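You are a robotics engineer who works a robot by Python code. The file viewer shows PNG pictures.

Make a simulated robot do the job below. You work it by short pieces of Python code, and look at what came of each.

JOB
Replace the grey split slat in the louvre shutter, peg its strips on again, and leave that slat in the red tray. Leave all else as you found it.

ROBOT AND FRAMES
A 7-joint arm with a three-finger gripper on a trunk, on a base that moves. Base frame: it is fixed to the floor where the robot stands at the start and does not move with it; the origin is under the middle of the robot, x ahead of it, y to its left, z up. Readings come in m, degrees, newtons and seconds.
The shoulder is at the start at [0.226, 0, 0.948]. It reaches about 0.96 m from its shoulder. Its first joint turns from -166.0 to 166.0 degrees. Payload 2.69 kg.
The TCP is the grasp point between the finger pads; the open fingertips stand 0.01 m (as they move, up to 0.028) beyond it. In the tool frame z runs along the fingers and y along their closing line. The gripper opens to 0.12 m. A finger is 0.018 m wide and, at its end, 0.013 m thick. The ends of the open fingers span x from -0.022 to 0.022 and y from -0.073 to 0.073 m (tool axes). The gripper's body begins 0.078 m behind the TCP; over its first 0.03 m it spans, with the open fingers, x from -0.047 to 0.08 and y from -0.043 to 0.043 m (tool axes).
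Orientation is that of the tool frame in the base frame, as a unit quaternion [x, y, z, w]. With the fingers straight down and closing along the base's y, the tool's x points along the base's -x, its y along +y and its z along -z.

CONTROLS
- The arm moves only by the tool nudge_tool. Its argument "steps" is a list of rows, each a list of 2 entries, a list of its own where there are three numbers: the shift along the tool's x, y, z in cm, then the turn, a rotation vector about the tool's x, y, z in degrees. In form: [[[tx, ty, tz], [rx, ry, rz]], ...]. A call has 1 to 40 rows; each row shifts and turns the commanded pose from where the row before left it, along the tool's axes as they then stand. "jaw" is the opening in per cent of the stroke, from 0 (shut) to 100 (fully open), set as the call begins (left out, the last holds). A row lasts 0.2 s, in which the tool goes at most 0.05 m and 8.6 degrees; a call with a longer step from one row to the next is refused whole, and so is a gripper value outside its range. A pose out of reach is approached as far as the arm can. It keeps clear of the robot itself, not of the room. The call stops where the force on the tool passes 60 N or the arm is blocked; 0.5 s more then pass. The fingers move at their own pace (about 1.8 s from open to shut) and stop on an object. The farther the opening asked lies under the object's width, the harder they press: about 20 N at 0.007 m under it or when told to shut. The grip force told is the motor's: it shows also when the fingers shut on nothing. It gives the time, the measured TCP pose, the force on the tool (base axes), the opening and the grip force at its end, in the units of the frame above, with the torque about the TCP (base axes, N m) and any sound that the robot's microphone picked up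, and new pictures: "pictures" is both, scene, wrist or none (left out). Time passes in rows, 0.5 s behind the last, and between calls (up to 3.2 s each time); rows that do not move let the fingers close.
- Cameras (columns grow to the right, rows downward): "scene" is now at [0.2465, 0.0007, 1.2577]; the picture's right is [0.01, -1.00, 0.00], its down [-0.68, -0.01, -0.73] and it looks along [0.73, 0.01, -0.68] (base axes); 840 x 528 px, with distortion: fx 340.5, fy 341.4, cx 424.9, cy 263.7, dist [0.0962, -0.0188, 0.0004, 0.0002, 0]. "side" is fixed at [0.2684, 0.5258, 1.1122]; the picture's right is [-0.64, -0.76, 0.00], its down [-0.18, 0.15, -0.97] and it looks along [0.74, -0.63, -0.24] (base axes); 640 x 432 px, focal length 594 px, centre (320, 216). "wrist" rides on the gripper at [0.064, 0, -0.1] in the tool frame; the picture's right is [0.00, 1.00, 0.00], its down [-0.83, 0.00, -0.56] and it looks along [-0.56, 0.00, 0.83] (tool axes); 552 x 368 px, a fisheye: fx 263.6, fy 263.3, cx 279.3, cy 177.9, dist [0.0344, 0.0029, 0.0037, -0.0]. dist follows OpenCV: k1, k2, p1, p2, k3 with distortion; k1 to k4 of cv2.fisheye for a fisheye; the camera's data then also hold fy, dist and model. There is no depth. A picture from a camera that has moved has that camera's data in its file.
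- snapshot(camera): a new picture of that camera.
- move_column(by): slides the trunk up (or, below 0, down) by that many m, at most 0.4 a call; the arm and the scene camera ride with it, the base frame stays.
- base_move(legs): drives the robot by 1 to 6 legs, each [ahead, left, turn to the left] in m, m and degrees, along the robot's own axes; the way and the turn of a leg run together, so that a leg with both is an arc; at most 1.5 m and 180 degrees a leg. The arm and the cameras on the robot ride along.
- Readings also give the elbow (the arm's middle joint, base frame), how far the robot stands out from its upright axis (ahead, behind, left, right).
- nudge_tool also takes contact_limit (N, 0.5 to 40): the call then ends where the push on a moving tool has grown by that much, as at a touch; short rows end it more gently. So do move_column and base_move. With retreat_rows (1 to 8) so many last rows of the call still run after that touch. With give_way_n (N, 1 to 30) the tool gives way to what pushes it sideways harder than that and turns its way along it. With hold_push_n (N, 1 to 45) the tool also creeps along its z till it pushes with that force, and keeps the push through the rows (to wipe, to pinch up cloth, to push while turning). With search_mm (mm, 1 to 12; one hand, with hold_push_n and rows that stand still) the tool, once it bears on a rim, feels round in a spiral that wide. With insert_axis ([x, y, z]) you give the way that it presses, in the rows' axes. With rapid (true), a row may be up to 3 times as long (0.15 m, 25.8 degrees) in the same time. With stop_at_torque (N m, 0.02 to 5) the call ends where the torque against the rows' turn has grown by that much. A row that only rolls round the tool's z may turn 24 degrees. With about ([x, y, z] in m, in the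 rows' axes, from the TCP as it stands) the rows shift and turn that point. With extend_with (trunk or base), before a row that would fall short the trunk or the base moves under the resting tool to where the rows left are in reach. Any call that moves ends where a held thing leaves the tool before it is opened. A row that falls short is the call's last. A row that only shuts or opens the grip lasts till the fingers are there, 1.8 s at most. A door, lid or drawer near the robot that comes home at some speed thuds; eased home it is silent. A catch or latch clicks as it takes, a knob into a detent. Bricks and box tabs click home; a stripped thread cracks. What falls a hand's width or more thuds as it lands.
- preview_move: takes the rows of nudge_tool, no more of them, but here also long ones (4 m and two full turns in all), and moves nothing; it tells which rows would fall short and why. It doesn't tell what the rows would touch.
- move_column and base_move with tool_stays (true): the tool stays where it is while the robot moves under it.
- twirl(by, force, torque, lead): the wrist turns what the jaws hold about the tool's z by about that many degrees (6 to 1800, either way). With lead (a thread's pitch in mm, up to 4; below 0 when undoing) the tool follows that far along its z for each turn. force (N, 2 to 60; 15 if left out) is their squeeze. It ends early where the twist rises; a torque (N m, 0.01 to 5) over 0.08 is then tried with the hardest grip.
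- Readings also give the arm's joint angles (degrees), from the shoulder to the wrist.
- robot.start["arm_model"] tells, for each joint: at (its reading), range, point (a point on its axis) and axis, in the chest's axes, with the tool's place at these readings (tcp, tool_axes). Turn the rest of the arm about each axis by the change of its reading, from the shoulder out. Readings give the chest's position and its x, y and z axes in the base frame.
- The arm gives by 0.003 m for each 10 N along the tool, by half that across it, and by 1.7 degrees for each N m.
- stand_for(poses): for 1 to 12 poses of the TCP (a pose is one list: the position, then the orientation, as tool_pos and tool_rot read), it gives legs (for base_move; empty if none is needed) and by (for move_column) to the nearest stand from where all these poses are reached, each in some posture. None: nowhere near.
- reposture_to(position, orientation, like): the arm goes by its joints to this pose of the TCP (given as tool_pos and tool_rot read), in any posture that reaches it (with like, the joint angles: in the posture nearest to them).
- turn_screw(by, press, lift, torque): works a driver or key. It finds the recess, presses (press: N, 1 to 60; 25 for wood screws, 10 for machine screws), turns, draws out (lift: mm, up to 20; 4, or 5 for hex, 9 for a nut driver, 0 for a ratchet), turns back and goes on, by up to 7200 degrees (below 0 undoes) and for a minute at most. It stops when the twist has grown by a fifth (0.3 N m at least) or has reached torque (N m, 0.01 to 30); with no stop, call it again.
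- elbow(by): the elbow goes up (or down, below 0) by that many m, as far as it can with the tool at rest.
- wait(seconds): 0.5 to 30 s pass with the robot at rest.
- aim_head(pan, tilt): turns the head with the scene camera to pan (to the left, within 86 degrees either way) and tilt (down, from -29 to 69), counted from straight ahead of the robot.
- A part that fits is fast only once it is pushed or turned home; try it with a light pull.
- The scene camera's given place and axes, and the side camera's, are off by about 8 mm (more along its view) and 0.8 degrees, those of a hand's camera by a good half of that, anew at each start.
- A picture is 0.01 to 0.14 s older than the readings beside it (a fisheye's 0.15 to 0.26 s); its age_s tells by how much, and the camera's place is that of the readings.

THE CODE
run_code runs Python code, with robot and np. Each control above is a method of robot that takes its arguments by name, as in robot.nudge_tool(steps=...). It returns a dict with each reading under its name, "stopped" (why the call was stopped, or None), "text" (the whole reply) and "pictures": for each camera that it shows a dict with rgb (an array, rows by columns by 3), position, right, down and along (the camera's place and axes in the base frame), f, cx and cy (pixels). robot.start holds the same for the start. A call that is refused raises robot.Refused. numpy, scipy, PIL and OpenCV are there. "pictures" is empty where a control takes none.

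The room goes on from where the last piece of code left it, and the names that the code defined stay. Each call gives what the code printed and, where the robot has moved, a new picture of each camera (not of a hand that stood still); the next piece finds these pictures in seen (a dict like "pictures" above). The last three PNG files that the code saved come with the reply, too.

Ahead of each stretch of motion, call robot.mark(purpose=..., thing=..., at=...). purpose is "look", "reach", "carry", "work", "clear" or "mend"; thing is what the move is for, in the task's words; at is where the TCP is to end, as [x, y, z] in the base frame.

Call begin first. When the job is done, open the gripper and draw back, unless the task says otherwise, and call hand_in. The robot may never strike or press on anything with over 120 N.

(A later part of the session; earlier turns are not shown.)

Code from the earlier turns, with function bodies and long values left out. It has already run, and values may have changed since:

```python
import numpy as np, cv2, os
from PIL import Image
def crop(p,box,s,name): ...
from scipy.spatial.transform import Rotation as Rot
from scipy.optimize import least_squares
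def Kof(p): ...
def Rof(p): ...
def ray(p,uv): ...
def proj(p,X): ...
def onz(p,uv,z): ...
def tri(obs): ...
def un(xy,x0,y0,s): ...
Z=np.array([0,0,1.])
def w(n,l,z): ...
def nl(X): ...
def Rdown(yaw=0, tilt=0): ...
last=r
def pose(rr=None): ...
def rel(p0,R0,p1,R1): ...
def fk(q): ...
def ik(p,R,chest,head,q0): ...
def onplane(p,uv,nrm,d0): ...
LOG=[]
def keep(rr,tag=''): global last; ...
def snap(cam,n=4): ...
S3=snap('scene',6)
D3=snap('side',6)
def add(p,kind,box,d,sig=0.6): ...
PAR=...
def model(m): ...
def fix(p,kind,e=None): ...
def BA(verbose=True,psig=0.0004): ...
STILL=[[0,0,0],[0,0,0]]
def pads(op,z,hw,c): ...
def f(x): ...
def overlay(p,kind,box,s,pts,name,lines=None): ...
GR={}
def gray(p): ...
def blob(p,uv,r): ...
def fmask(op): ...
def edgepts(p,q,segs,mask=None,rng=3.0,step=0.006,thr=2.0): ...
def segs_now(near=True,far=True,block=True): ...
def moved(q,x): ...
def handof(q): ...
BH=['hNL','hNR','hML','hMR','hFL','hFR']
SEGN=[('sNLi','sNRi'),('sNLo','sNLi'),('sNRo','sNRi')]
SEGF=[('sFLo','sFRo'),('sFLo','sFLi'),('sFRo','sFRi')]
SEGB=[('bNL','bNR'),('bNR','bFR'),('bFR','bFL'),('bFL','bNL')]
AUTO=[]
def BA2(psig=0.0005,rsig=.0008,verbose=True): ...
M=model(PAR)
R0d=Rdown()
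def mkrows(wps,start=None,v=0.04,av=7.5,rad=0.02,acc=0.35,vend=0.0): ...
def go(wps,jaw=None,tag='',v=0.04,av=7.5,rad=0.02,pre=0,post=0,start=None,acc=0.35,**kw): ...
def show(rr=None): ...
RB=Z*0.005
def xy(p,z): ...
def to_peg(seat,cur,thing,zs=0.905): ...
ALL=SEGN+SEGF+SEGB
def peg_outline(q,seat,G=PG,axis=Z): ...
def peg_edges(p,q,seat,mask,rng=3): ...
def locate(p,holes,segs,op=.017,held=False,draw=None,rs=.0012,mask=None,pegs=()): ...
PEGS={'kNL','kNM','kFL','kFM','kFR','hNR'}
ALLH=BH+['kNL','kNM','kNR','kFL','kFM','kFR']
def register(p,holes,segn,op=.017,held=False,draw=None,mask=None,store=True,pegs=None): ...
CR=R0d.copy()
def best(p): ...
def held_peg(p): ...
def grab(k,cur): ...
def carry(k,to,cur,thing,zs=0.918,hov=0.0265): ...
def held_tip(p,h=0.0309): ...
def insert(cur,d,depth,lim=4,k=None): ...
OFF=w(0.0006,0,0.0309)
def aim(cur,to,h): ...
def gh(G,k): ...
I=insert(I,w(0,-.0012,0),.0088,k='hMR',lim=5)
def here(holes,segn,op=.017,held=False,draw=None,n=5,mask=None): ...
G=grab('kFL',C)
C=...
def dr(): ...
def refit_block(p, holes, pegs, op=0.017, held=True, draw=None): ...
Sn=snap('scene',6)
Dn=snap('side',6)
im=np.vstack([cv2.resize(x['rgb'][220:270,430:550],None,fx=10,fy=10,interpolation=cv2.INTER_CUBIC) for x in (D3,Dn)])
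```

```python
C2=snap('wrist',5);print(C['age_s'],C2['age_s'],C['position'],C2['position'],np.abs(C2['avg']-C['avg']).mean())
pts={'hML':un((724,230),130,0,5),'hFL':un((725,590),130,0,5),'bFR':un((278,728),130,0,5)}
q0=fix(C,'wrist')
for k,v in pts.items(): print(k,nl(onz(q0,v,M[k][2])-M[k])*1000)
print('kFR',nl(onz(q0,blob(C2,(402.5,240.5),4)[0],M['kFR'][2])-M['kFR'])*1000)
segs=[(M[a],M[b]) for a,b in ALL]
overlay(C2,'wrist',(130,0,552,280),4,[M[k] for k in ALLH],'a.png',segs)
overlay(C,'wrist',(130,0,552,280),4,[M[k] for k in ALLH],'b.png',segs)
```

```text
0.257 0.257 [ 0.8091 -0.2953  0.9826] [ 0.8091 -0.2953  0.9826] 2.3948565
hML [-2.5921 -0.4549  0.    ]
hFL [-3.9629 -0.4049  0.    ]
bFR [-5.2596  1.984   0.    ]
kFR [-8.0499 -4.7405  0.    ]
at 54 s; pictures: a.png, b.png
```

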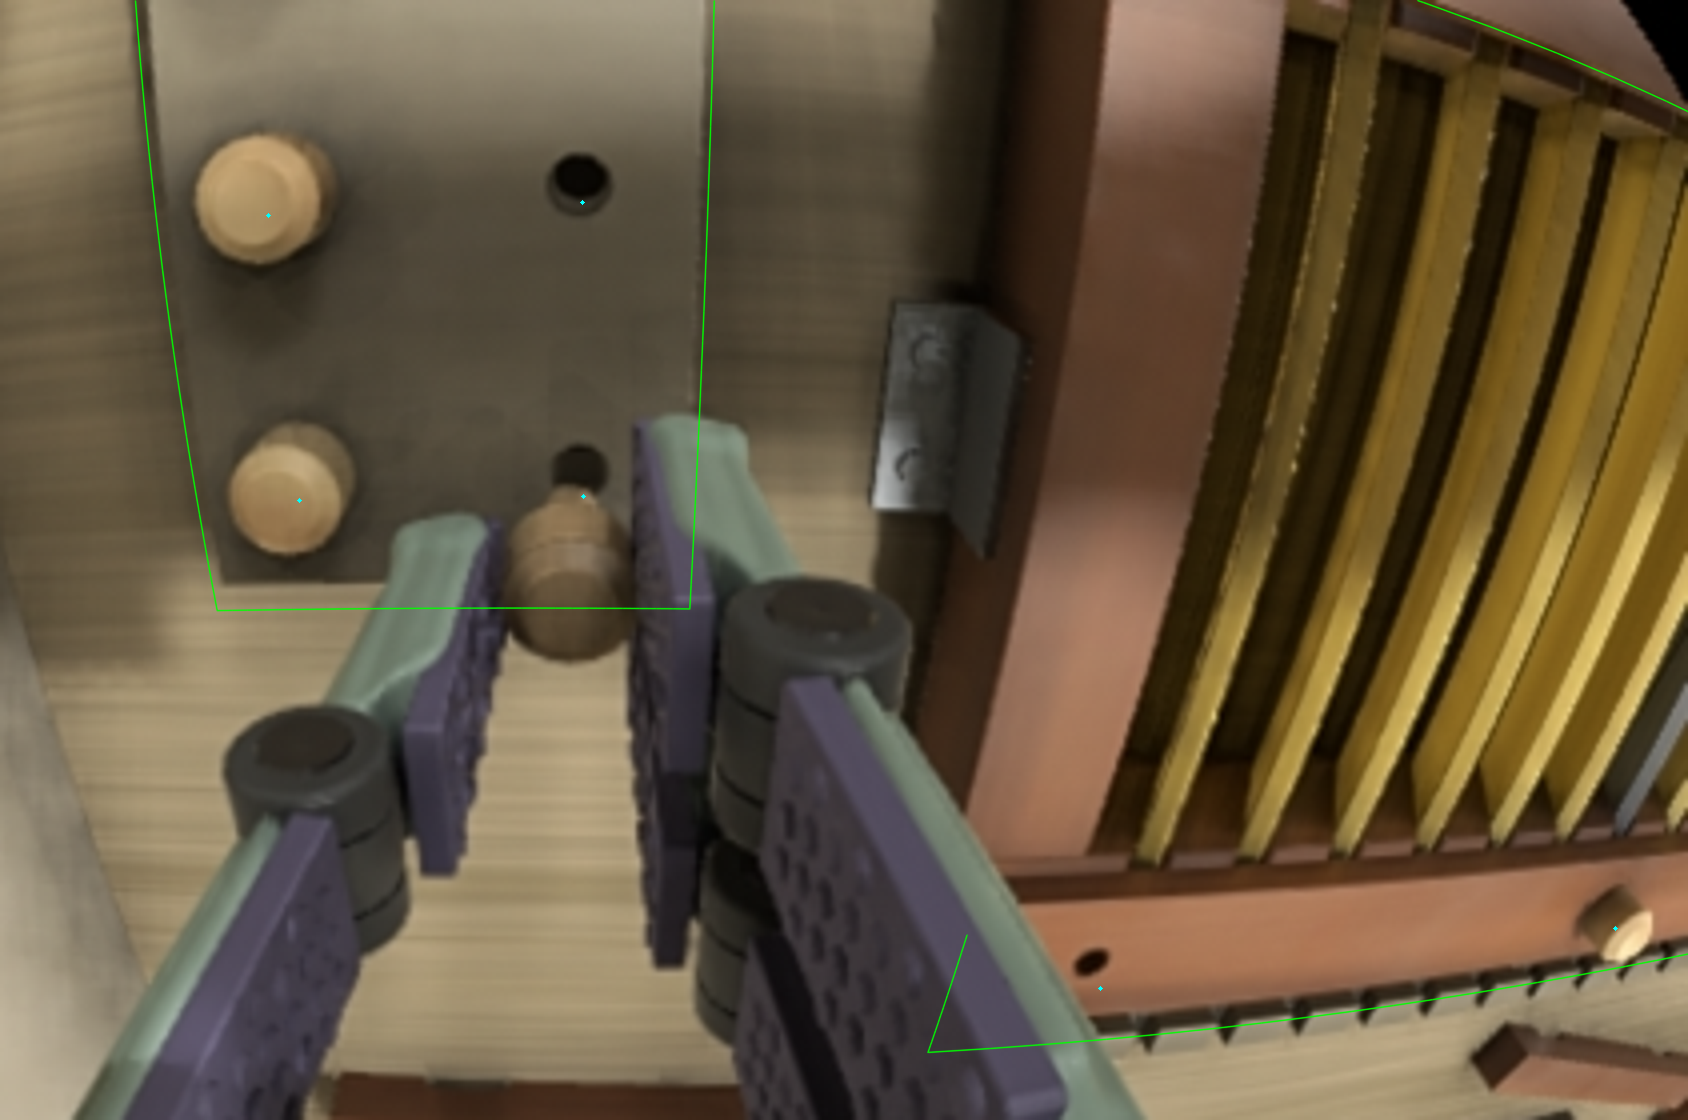

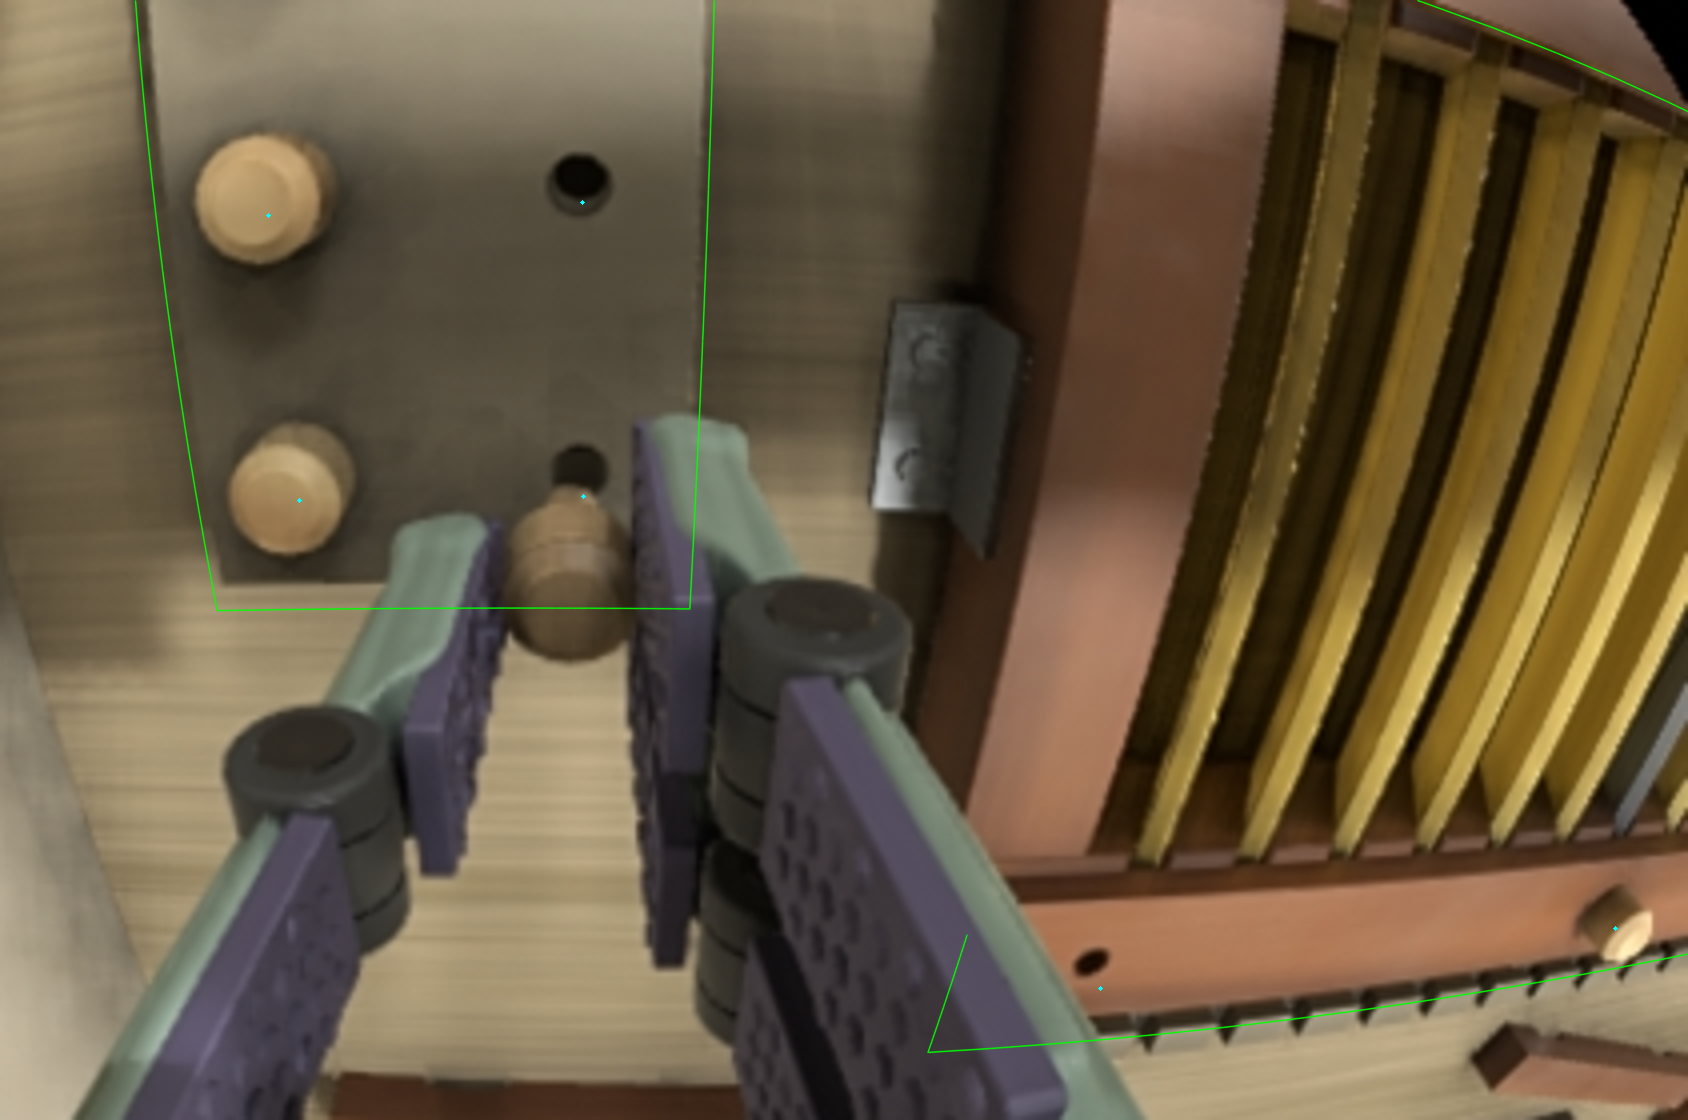

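```python
AUTO[:]=AUTO[:3]
keep(robot.wait(seconds=0.5),'wait');show()
C=here([h for h in ALLH if h!='hFL'],ALL,held=True,draw='a.png');C['peg']=held_peg(C);d,dep=aim(C,'hFL',gh(G,'kFL'))
```

```text
t 54.9 stopped None nlz [ 0.7483 -0.5217  0.8845] F(nlz) [-0.3  0.2 -0.4] T [0.   0.   0.02] grip 0.0174 19.8 q [-19.5, 104.4, 90.6, 87.2, 75.5, 90.2, 95.3] chest z 1.0201
    ['mean force: [-0.08, -0.42, -0.29]']
  hand [ 0.7507 -0.5216  0.8881] rot [-0.18  0.32  0.2 ] | vs cam data [ 1.7  0.  -0.5] vs reading [2.4 0.1 3.6] holes 1 [-0.1  0.2] edges 41 0.53 pegedges 77 0.15
  head [-0.6819  0.2897] tip [-1.0226  0.0406] correction [-0.4955  1.0231] height 27.86400469946821
at 55 s; pictures: scene, wrist, side, a.png
```

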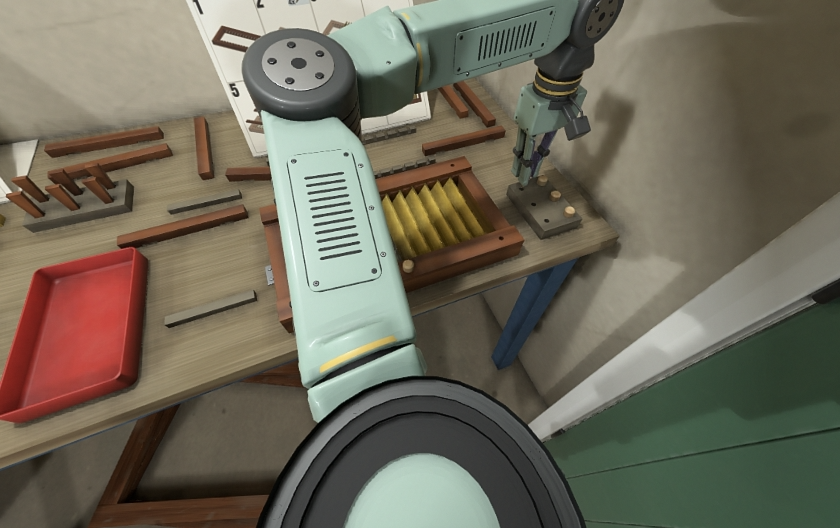

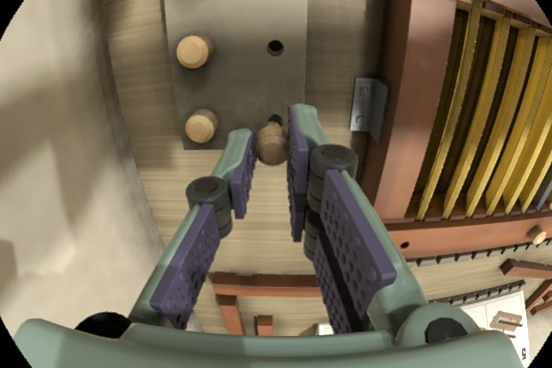

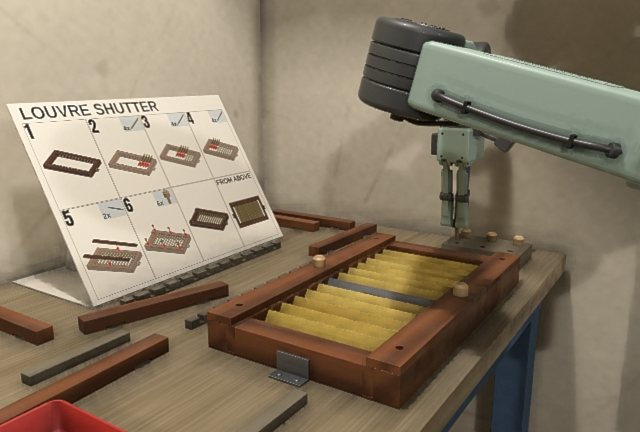

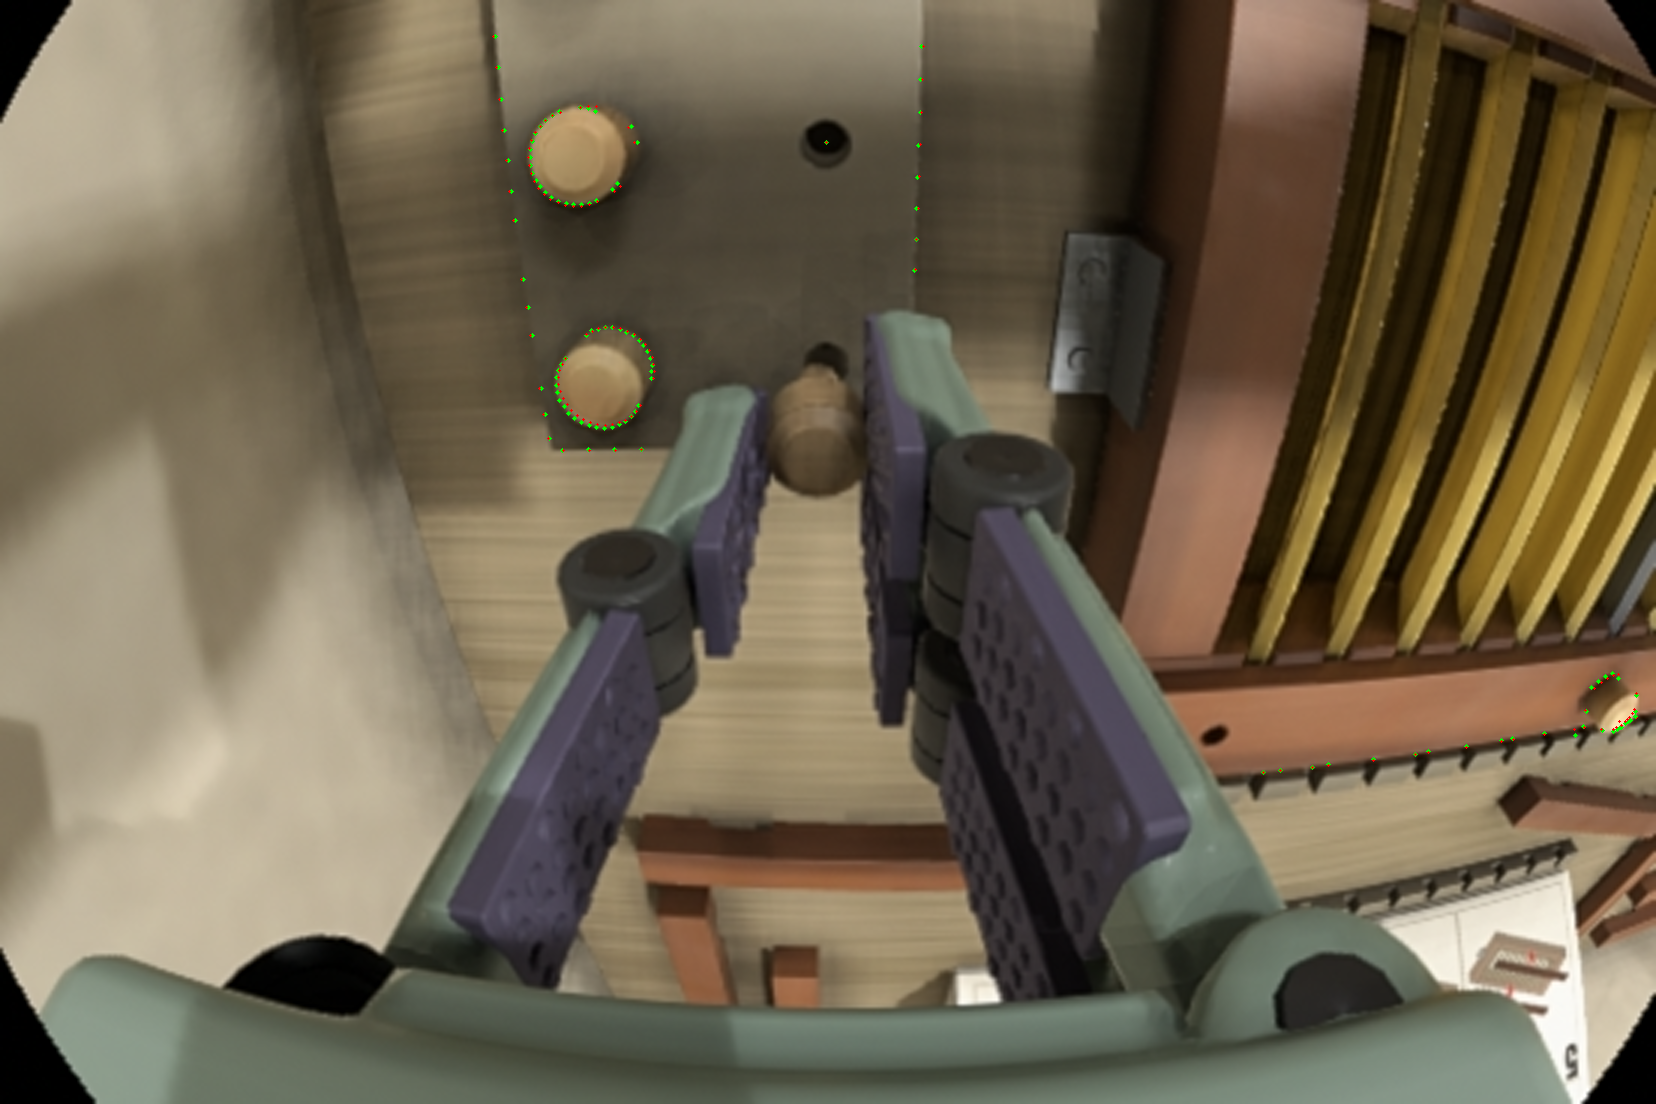

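```python
def to_peg(seat,cur,thing,zs=0.905):
    st=best(cur);tg=seat+OFF
    robot.mark(purpose='clear',thing='peg',at=list(st[0]-RB))
    keep(robot.nudge_tool(steps=[STILL],jaw=27),'open')
    robot.mark(purpose='reach',thing=thing,at=list(tg-RB))
    zs=max(zs,tg[2]+0.035,st[0][2]+0.035)
    go([(xy(st[0],zs),st[1]),(xy(tg,zs),CR),(tg+Z*0.012,CR)],start=st,rad=[0.02,0.014],v=[.03,.045,.015],tag='to '+thing,post=1)
    return tg
def carry(k,to,cur,thing,zs=0.918,hov=0.0265):
    st=best(cur);tg=M[to]-w(cur['peg'][0],cur['peg'][1],0)+Z*0.0309
    robot.mark(purpose='carry',thing=thing,at=list(tg-RB))
    go([(st[0]+Z*.008,CR),(xy(st[0],max(zs,st[0][2]+.045)),CR),(xy(tg,max(zs,tg[2]+.046)),CR),(tg+Z*hov,CR)],start=st,rad=[0,.02,.018],v=[.005,.025,.045,.015],tag='carry '+thing,post=1)
    p=here([h for h in ALLH if h!=to],ALL,held=True);p['peg']=held_peg(p)
    return p
I=insert(C,d*.8,dep-.0008,k='hFL',lim=6)
if nl(I['hand'][0]-M['hFL'])[2]<0.035:
    PEGS.add('hFL')
    tg=to_peg(M['kFM'],I,'far middle peg',zs=0.912)
    C=here(ALLH,ALL,op=.033,draw='a.png');print('hand-target',nl(C['hand'][0]-tg)*1000)
```

```text
t 56.8 stopped None nlz [ 0.7494 -0.5203  0.8567] F(nlz) [ 1.3 -0.1  4. ] T [ 0.09 -0.01  0.  ] grip 0.0174 19.7 q [-19.7, 102.4, 92.4, 88.3, 77.4, 88.1, 94.7] chest z 1.0203
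    rows 9 rot err [ 0.    0.   -0.06]
  hand [ 0.7508 -0.5208  0.8616] rot [-0.08  0.27  0.27] | vs cam data [1.5 0.4 0.1] vs reading [ 1.4 -0.5  4.9] holes 1 [0.  0.3] edges 44 0.48 pegedges 74 -0.05
  hand-seat [ 1.5289 -0.2834 32.4001] peg in hand [-0.5605  0.2682]
t 60.9 stopped None nlz [ 0.845  -0.2422  0.8826] F(nlz) [-0.5  0.1 -0.6] T [ 0.01 -0.01 -0.02] grip 0.032 0.0 q [-55.8, 101.9, 86.3, 96.8, 77.7, 92.4, 121.3] chest z 1.0201
    rows 13 rot err [ 0.02  0.11 -0.06]
  hand [ 0.8451 -0.2417  0.8883] rot [-0.08  0.3   0.18] | vs cam data [ 0.1 -0.3 -0.7] vs reading [0.2 0.5 5.7] holes 2 [-0.1  0.9 -0.1  0.3] edges 58 0.28 pegedges 36 -0.29
hand-target [-1.3222  1.4758 10.0645]
at 61 s; pictures: scene, wrist, side, a.png
```

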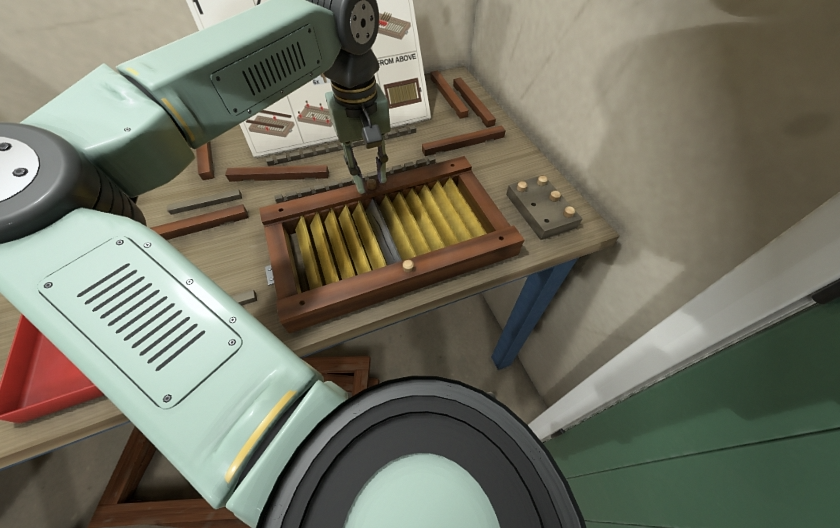

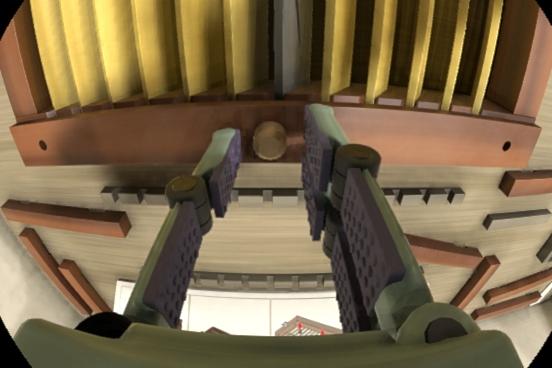

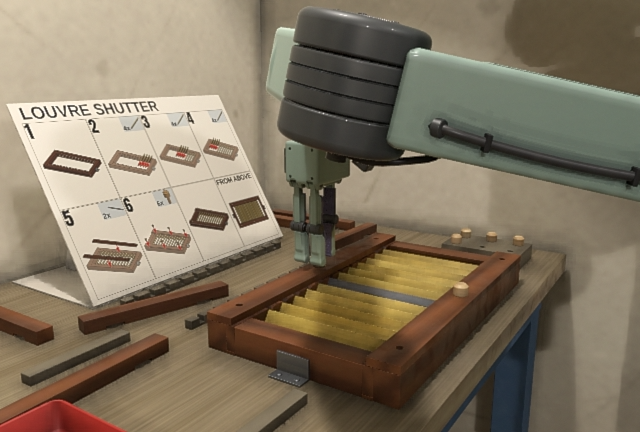

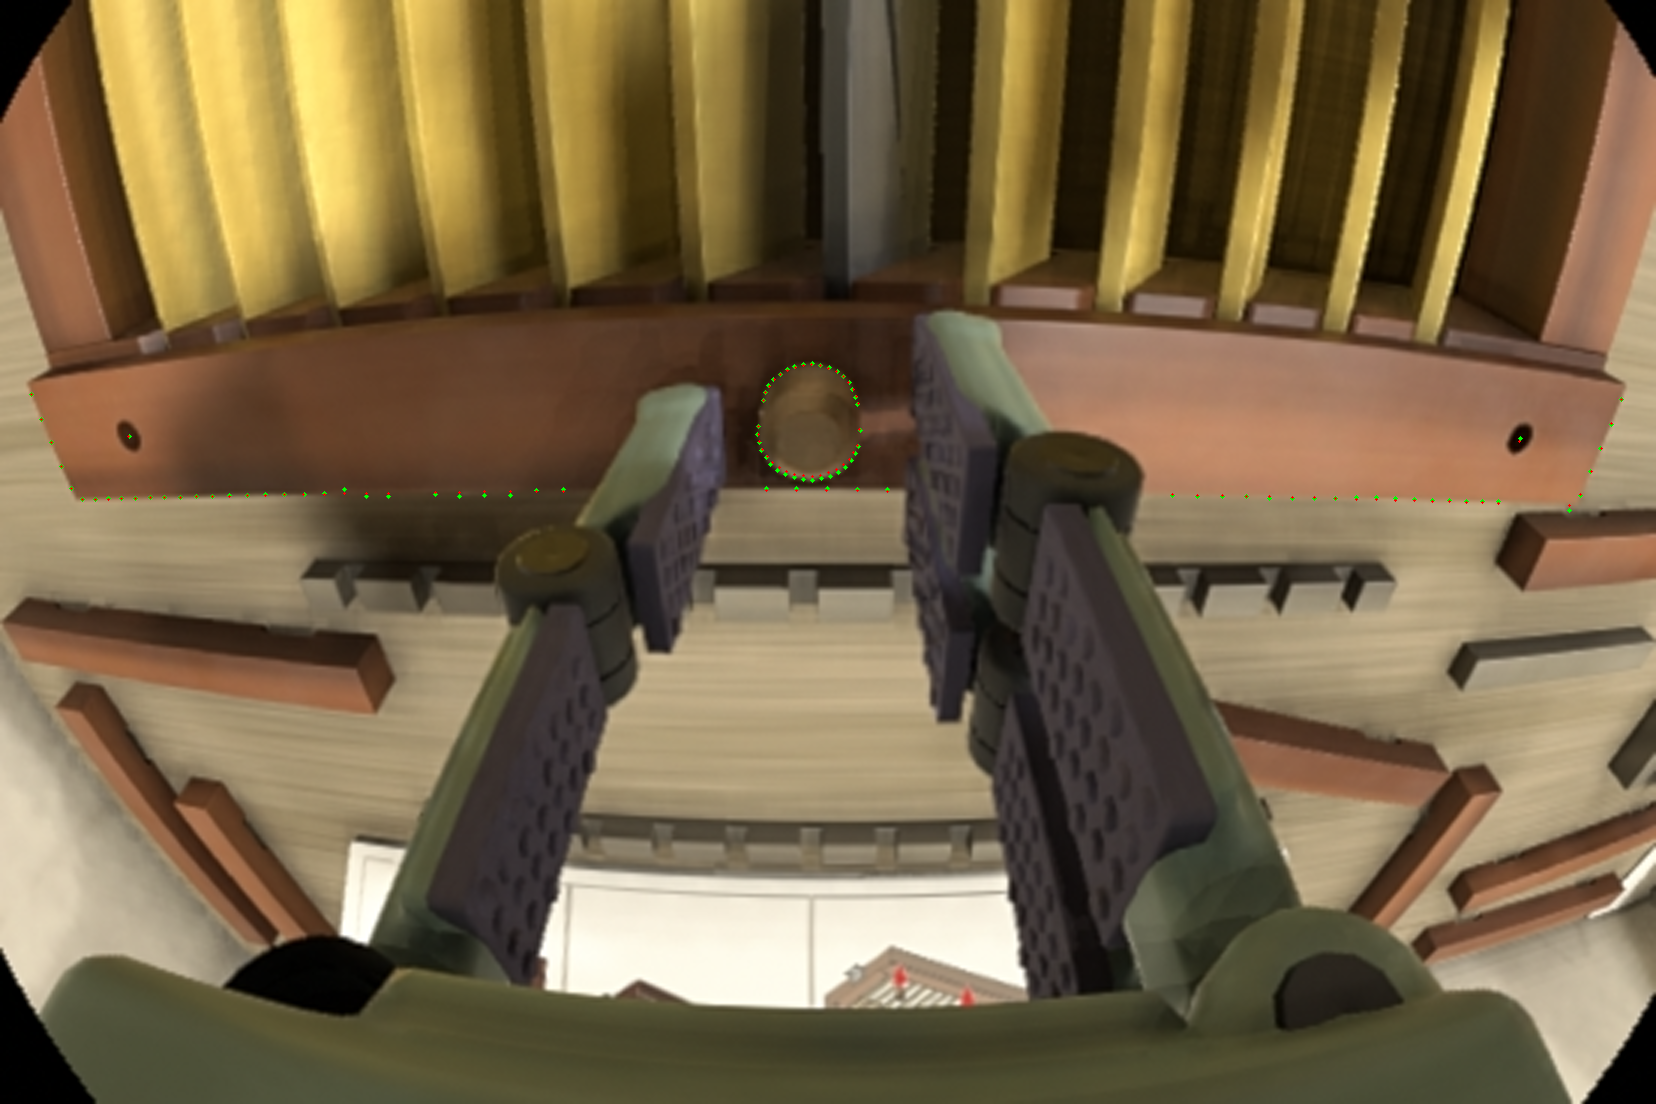

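```python
WFM=C
G=grab('kFM',C);GR['FM']=G
if abs(last['grip_width']-.0175)<.0015:
    C=carry('kFM','hML',G,'far middle peg',zs=.925);crop(C,(200,60,360,220),6,'b.png');d,dep=aim(C,'hML',gh(G,'kFM'))
```

```text
t 62.1 stopped None nlz [ 0.8447 -0.2436  0.8732] F(nlz) [0.6 0.2 0.8] T [ 0.03  0.01 -0.01] grip 0.032 0.0 q [-55.6, 101.3, 87.1, 96.9, 78.5, 91.6, 121.1] chest z 1.0201
    rows 4 rot err [ 0.02  0.11 -0.06]
t 62.9 stopped None nlz [ 0.8447 -0.2435  0.8731] F(nlz) [-0.3  0.7 -0.1] T [ 0.    0.   -0.02] grip 0.0172 19.5 q [-55.6, 101.2, 87.1, 96.9, 78.5, 91.7, 121.1] chest z 1.0201
    ['mean force: [0.06, 0.03, 0.05]']
  hand [ 0.846  -0.2432  0.8785] rot [-0.1   0.3   0.13] | vs cam data [-0.4  0.6  0. ] vs reading [1.4 0.2 5.4] holes 2 [ 0.   0.4 -0.   0.2] edges 59 0.1 pegedges 0 
  hand-seat [ 0.1792 -0.0436 31.1689] peg in hand [0.347  0.2317]
t 66.5 stopped None nlz [ 0.7037 -0.521   0.8809] F(nlz) [ 0.8 -0.8  0.8] T [ 0.01 -0.    0.03] grip 0.0172 19.7 q [-20.3, 105.2, 90.3, 95.1, 74.7, 88.5, 88.4] chest z 1.0227
    ['heard: pop']
    rows 16 rot err [ 0.02  0.11 -0.06]
  hand [ 0.7063 -0.5216  0.8856] rot [-0.14  0.37  0.23] | vs cam data [1.2 0.5 0.4] vs reading [ 2.6 -0.6  4.7] holes 3 [-0.  -0.1  0.2  0.   0.2  0.4] edges 92 0.36 pegedges 83 -0.1
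  head [0.047  0.6405] tip [-0.1449  0.7091] correction [-2.0283  0.4454] height 25.3305276857735
at 67 s; pictures: scene, wrist, side, b.png
```

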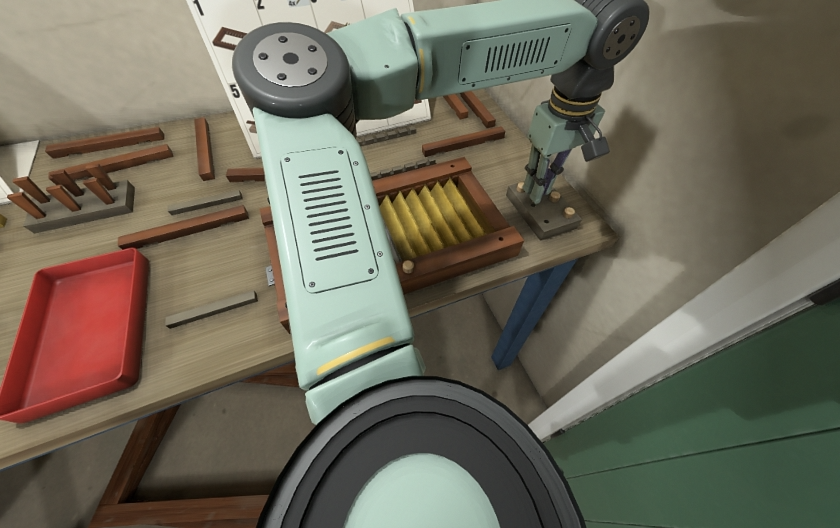

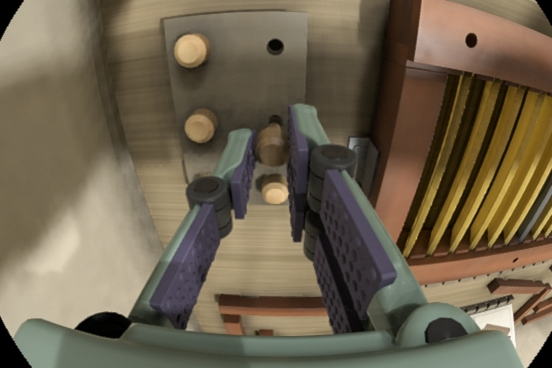

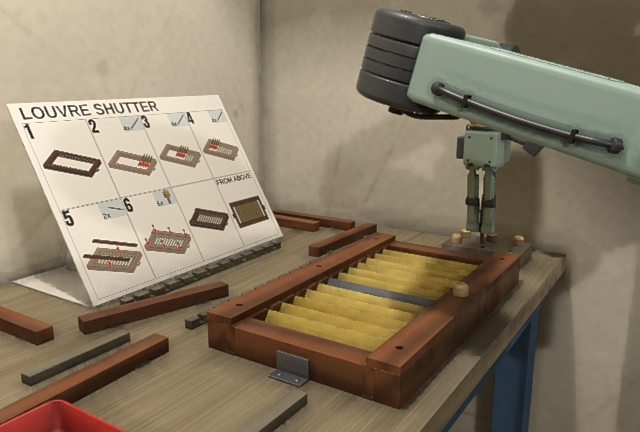

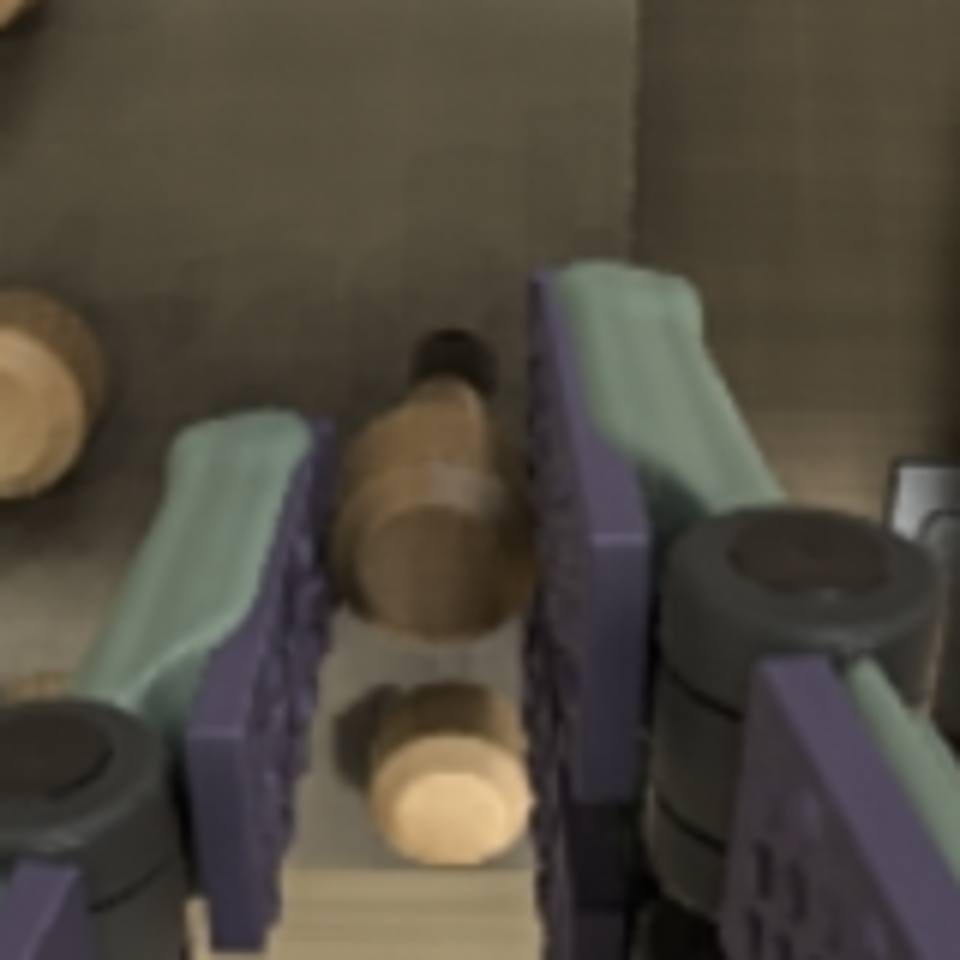

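```python
I=insert(C,d*.8,dep-.001,k='hML',lim=6)
if nl(I['hand'][0]-M['hML'])[2]<0.035:
    PEGS.add('hML')
    tg=to_peg(M['kNM'],I,'near middle peg',zs=0.912)
    C=here(ALLH,ALL,op=.033,draw='a.png');print('hand-target',nl(C['hand'][0]-tg)*1000);WNM=C
```

```text
t 68.4 stopped None nlz [ 0.7015 -0.5205  0.8566] F(nlz) [0.4 1.2 1.1] T [ 0.07 -0.01  0.01] grip 0.0172 19.7 q [-20.4, 103.7, 92.1, 96.5, 76.6, 86.6, 87.5] chest z 1.0227
    rows 8 rot err [ 0.02  0.11 -0.06]
  hand [ 0.7036 -0.5219  0.8646] rot [0.11 0.32 0.23] | vs cam data [ 0.6 -0.3  1.9] vs reading [ 2.1 -1.4  8. ] holes 3 [ 0.  -0.1 -0.  -0.1  0.2  0. ] edges 98 0.37 pegedges 90 -0.36
  hand-seat [-0.6537 -1.4327 35.3042] peg in hand [0.4527 0.1162]
at 68 s; pictures: scene, wrist, side
```

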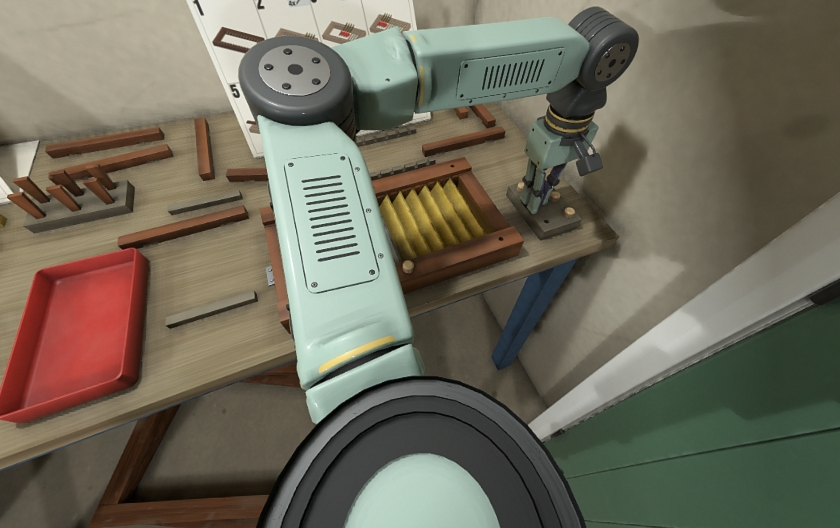

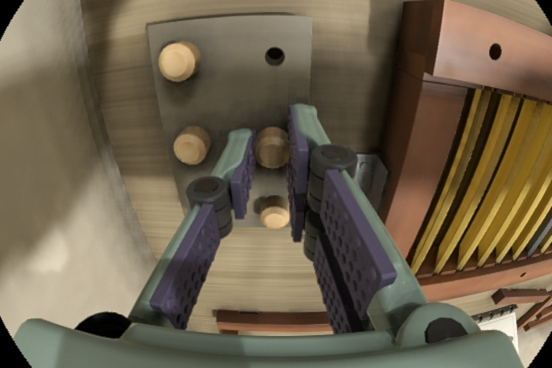

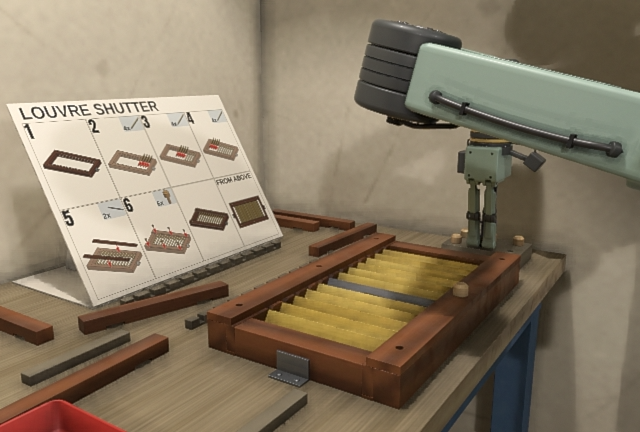

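```python
I['hand']=(xy(I['hand'][0],pose()[0][2]+.005),I['hand'][1])
PEGS.add('hML')
tg=to_peg(M['kNM'],I,'near middle peg',zs=0.912)
C=here(ALLH,ALL,op=.033,draw='a.png');print('hand-target',nl(C['hand'][0]-tg)*1000);WNM=C
```

```text
t 71.8 stopped None nlz [ 0.6398 -0.2413  0.8867] F(nlz) [-0.5  0.1 -0.6] T [0.   0.04 0.01] grip 0.0321 0.0 q [-69.9, 102.6, 76.1, 135.4, 71.3, 90.6, 95.9] chest z 1.0201
    rows 13 rot err [ 0.02  0.11 -0.06]
  hand [ 0.6398 -0.2434  0.8945] rot [-0.2   0.24  0.25] | vs cam data [-0.8  0.1  1.9] vs reading [ 0.  -2.1  7.8] holes 0 [] edges 72 0.73 pegedges 50 0.35
hand-target [-2.7889 -0.1726 16.32  ]
at 72 s; pictures: scene, wrist, side, a.png
```

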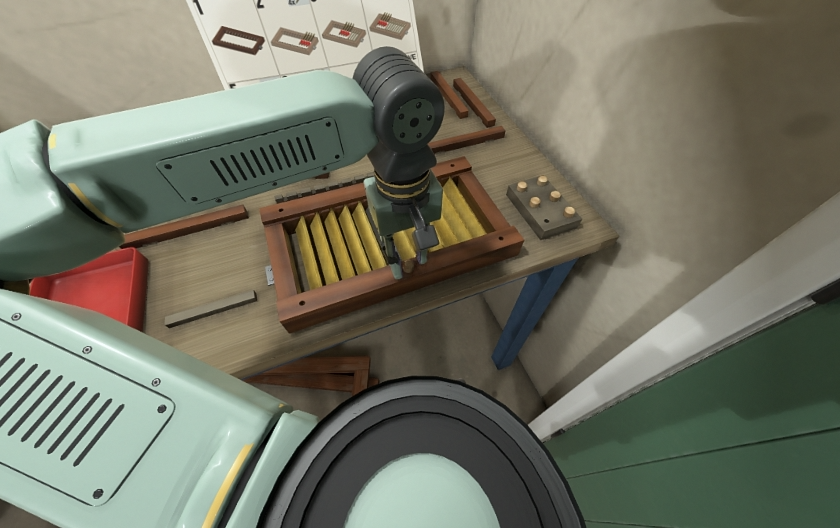

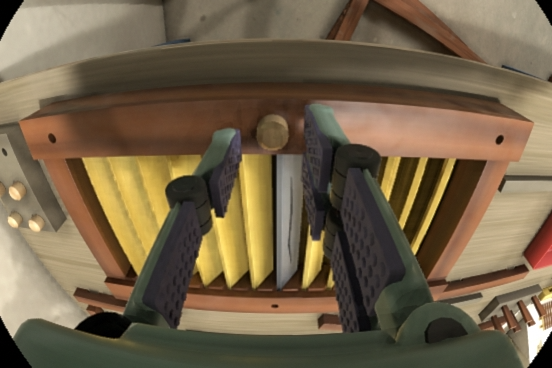

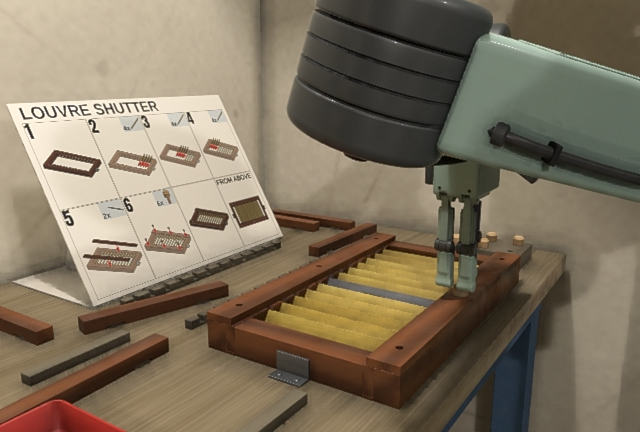

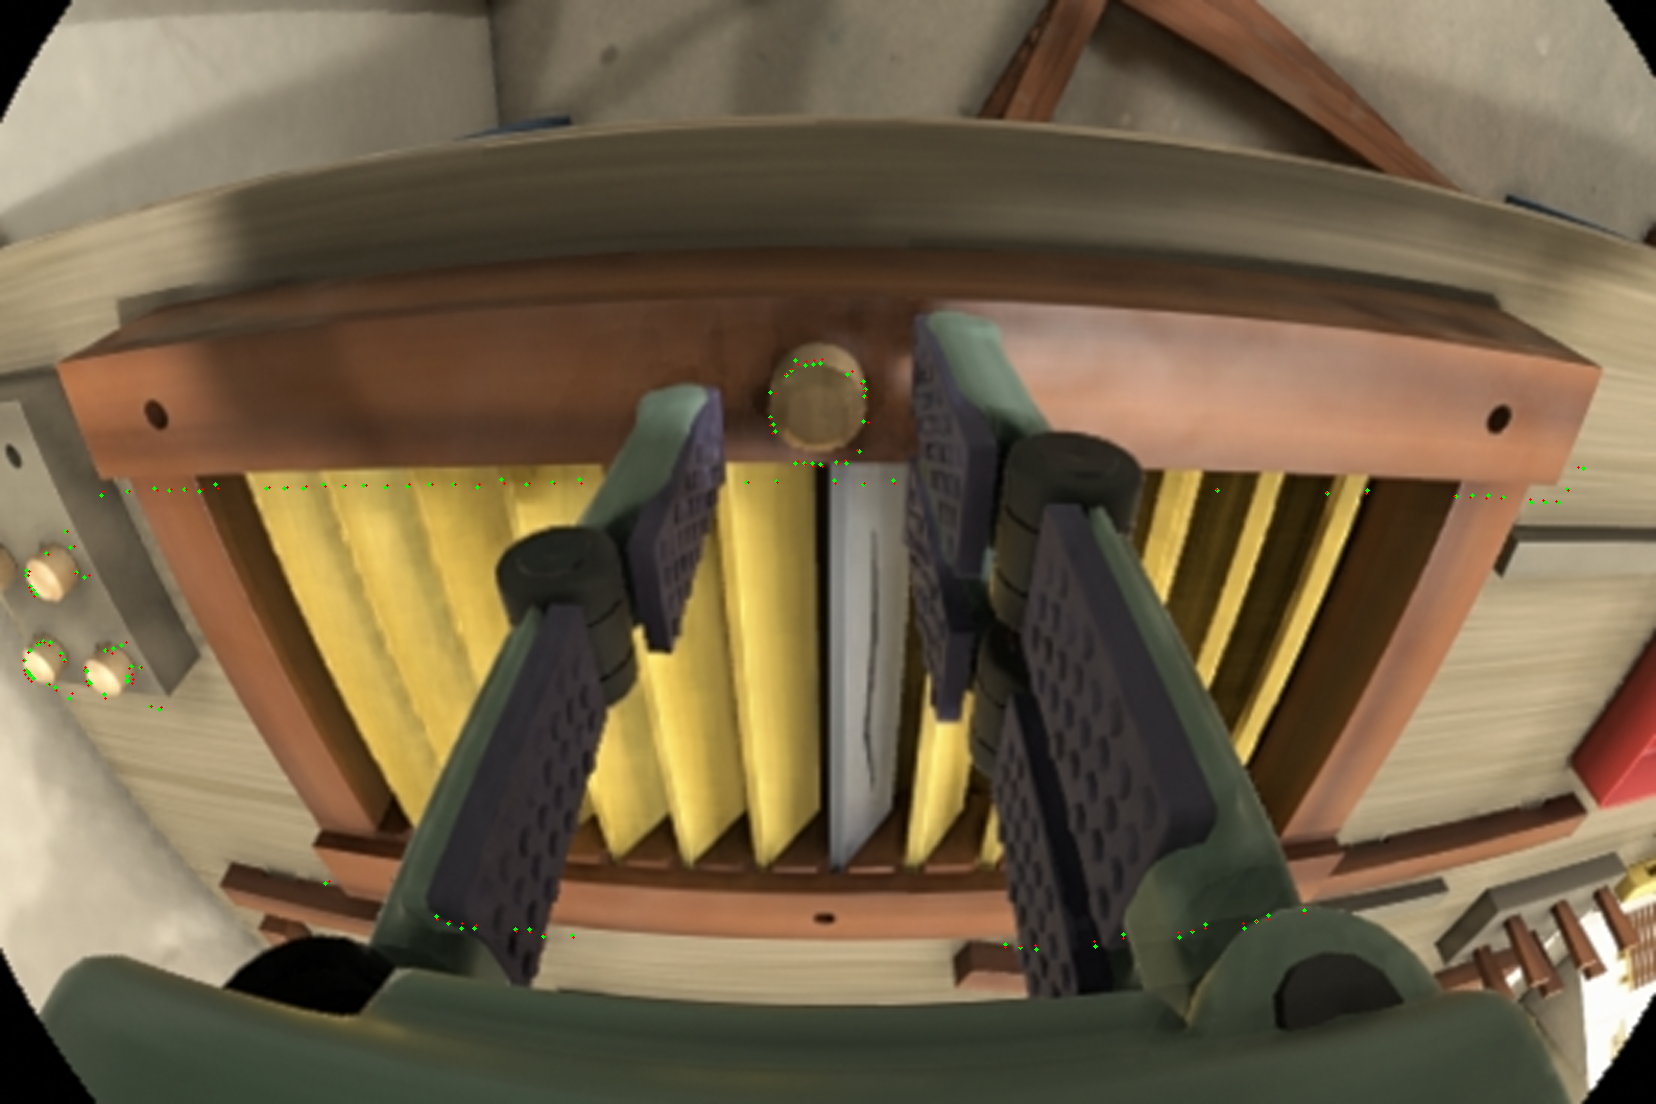

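```python
print('age',C['age_s'])
keep(robot.wait(seconds=0.5),'wait');show()
C=here(ALLH,ALL,op=.033,draw='a.png');print('age',C['age_s'],'hand-target',nl(C['hand'][0]-tg)*1000, np.abs(C['avg']-WNM['avg']).mean())
```

```text
age 0.254
t 72.3 stopped None nlz [ 0.6397 -0.2415  0.8869] F(nlz) [0.2 0.7 0.2] T [-0.03 -0.01  0.03] grip 0.0321 0.0 q [-69.9, 102.7, 76.1, 135.4, 71.2, 90.6, 95.8] chest z 1.0201
    ['mean force: [0.04, 0.3, 0.27]']
  hand [ 0.6413 -0.2429  0.8923] rot [0.05 0.32 0.22] | vs cam data [ 0.7  0.4 -0.4] vs reading [ 1.5 -1.4  5.4] holes 2 [ 0.   0.1 -0.2 -0.1] edges 133 0.54 pegedges 81 -0.05
age 0.233 hand-target [-1.3454  0.3177 14.085 ] 11.264676
at 72 s; pictures: scene, wrist, side, a.png
```

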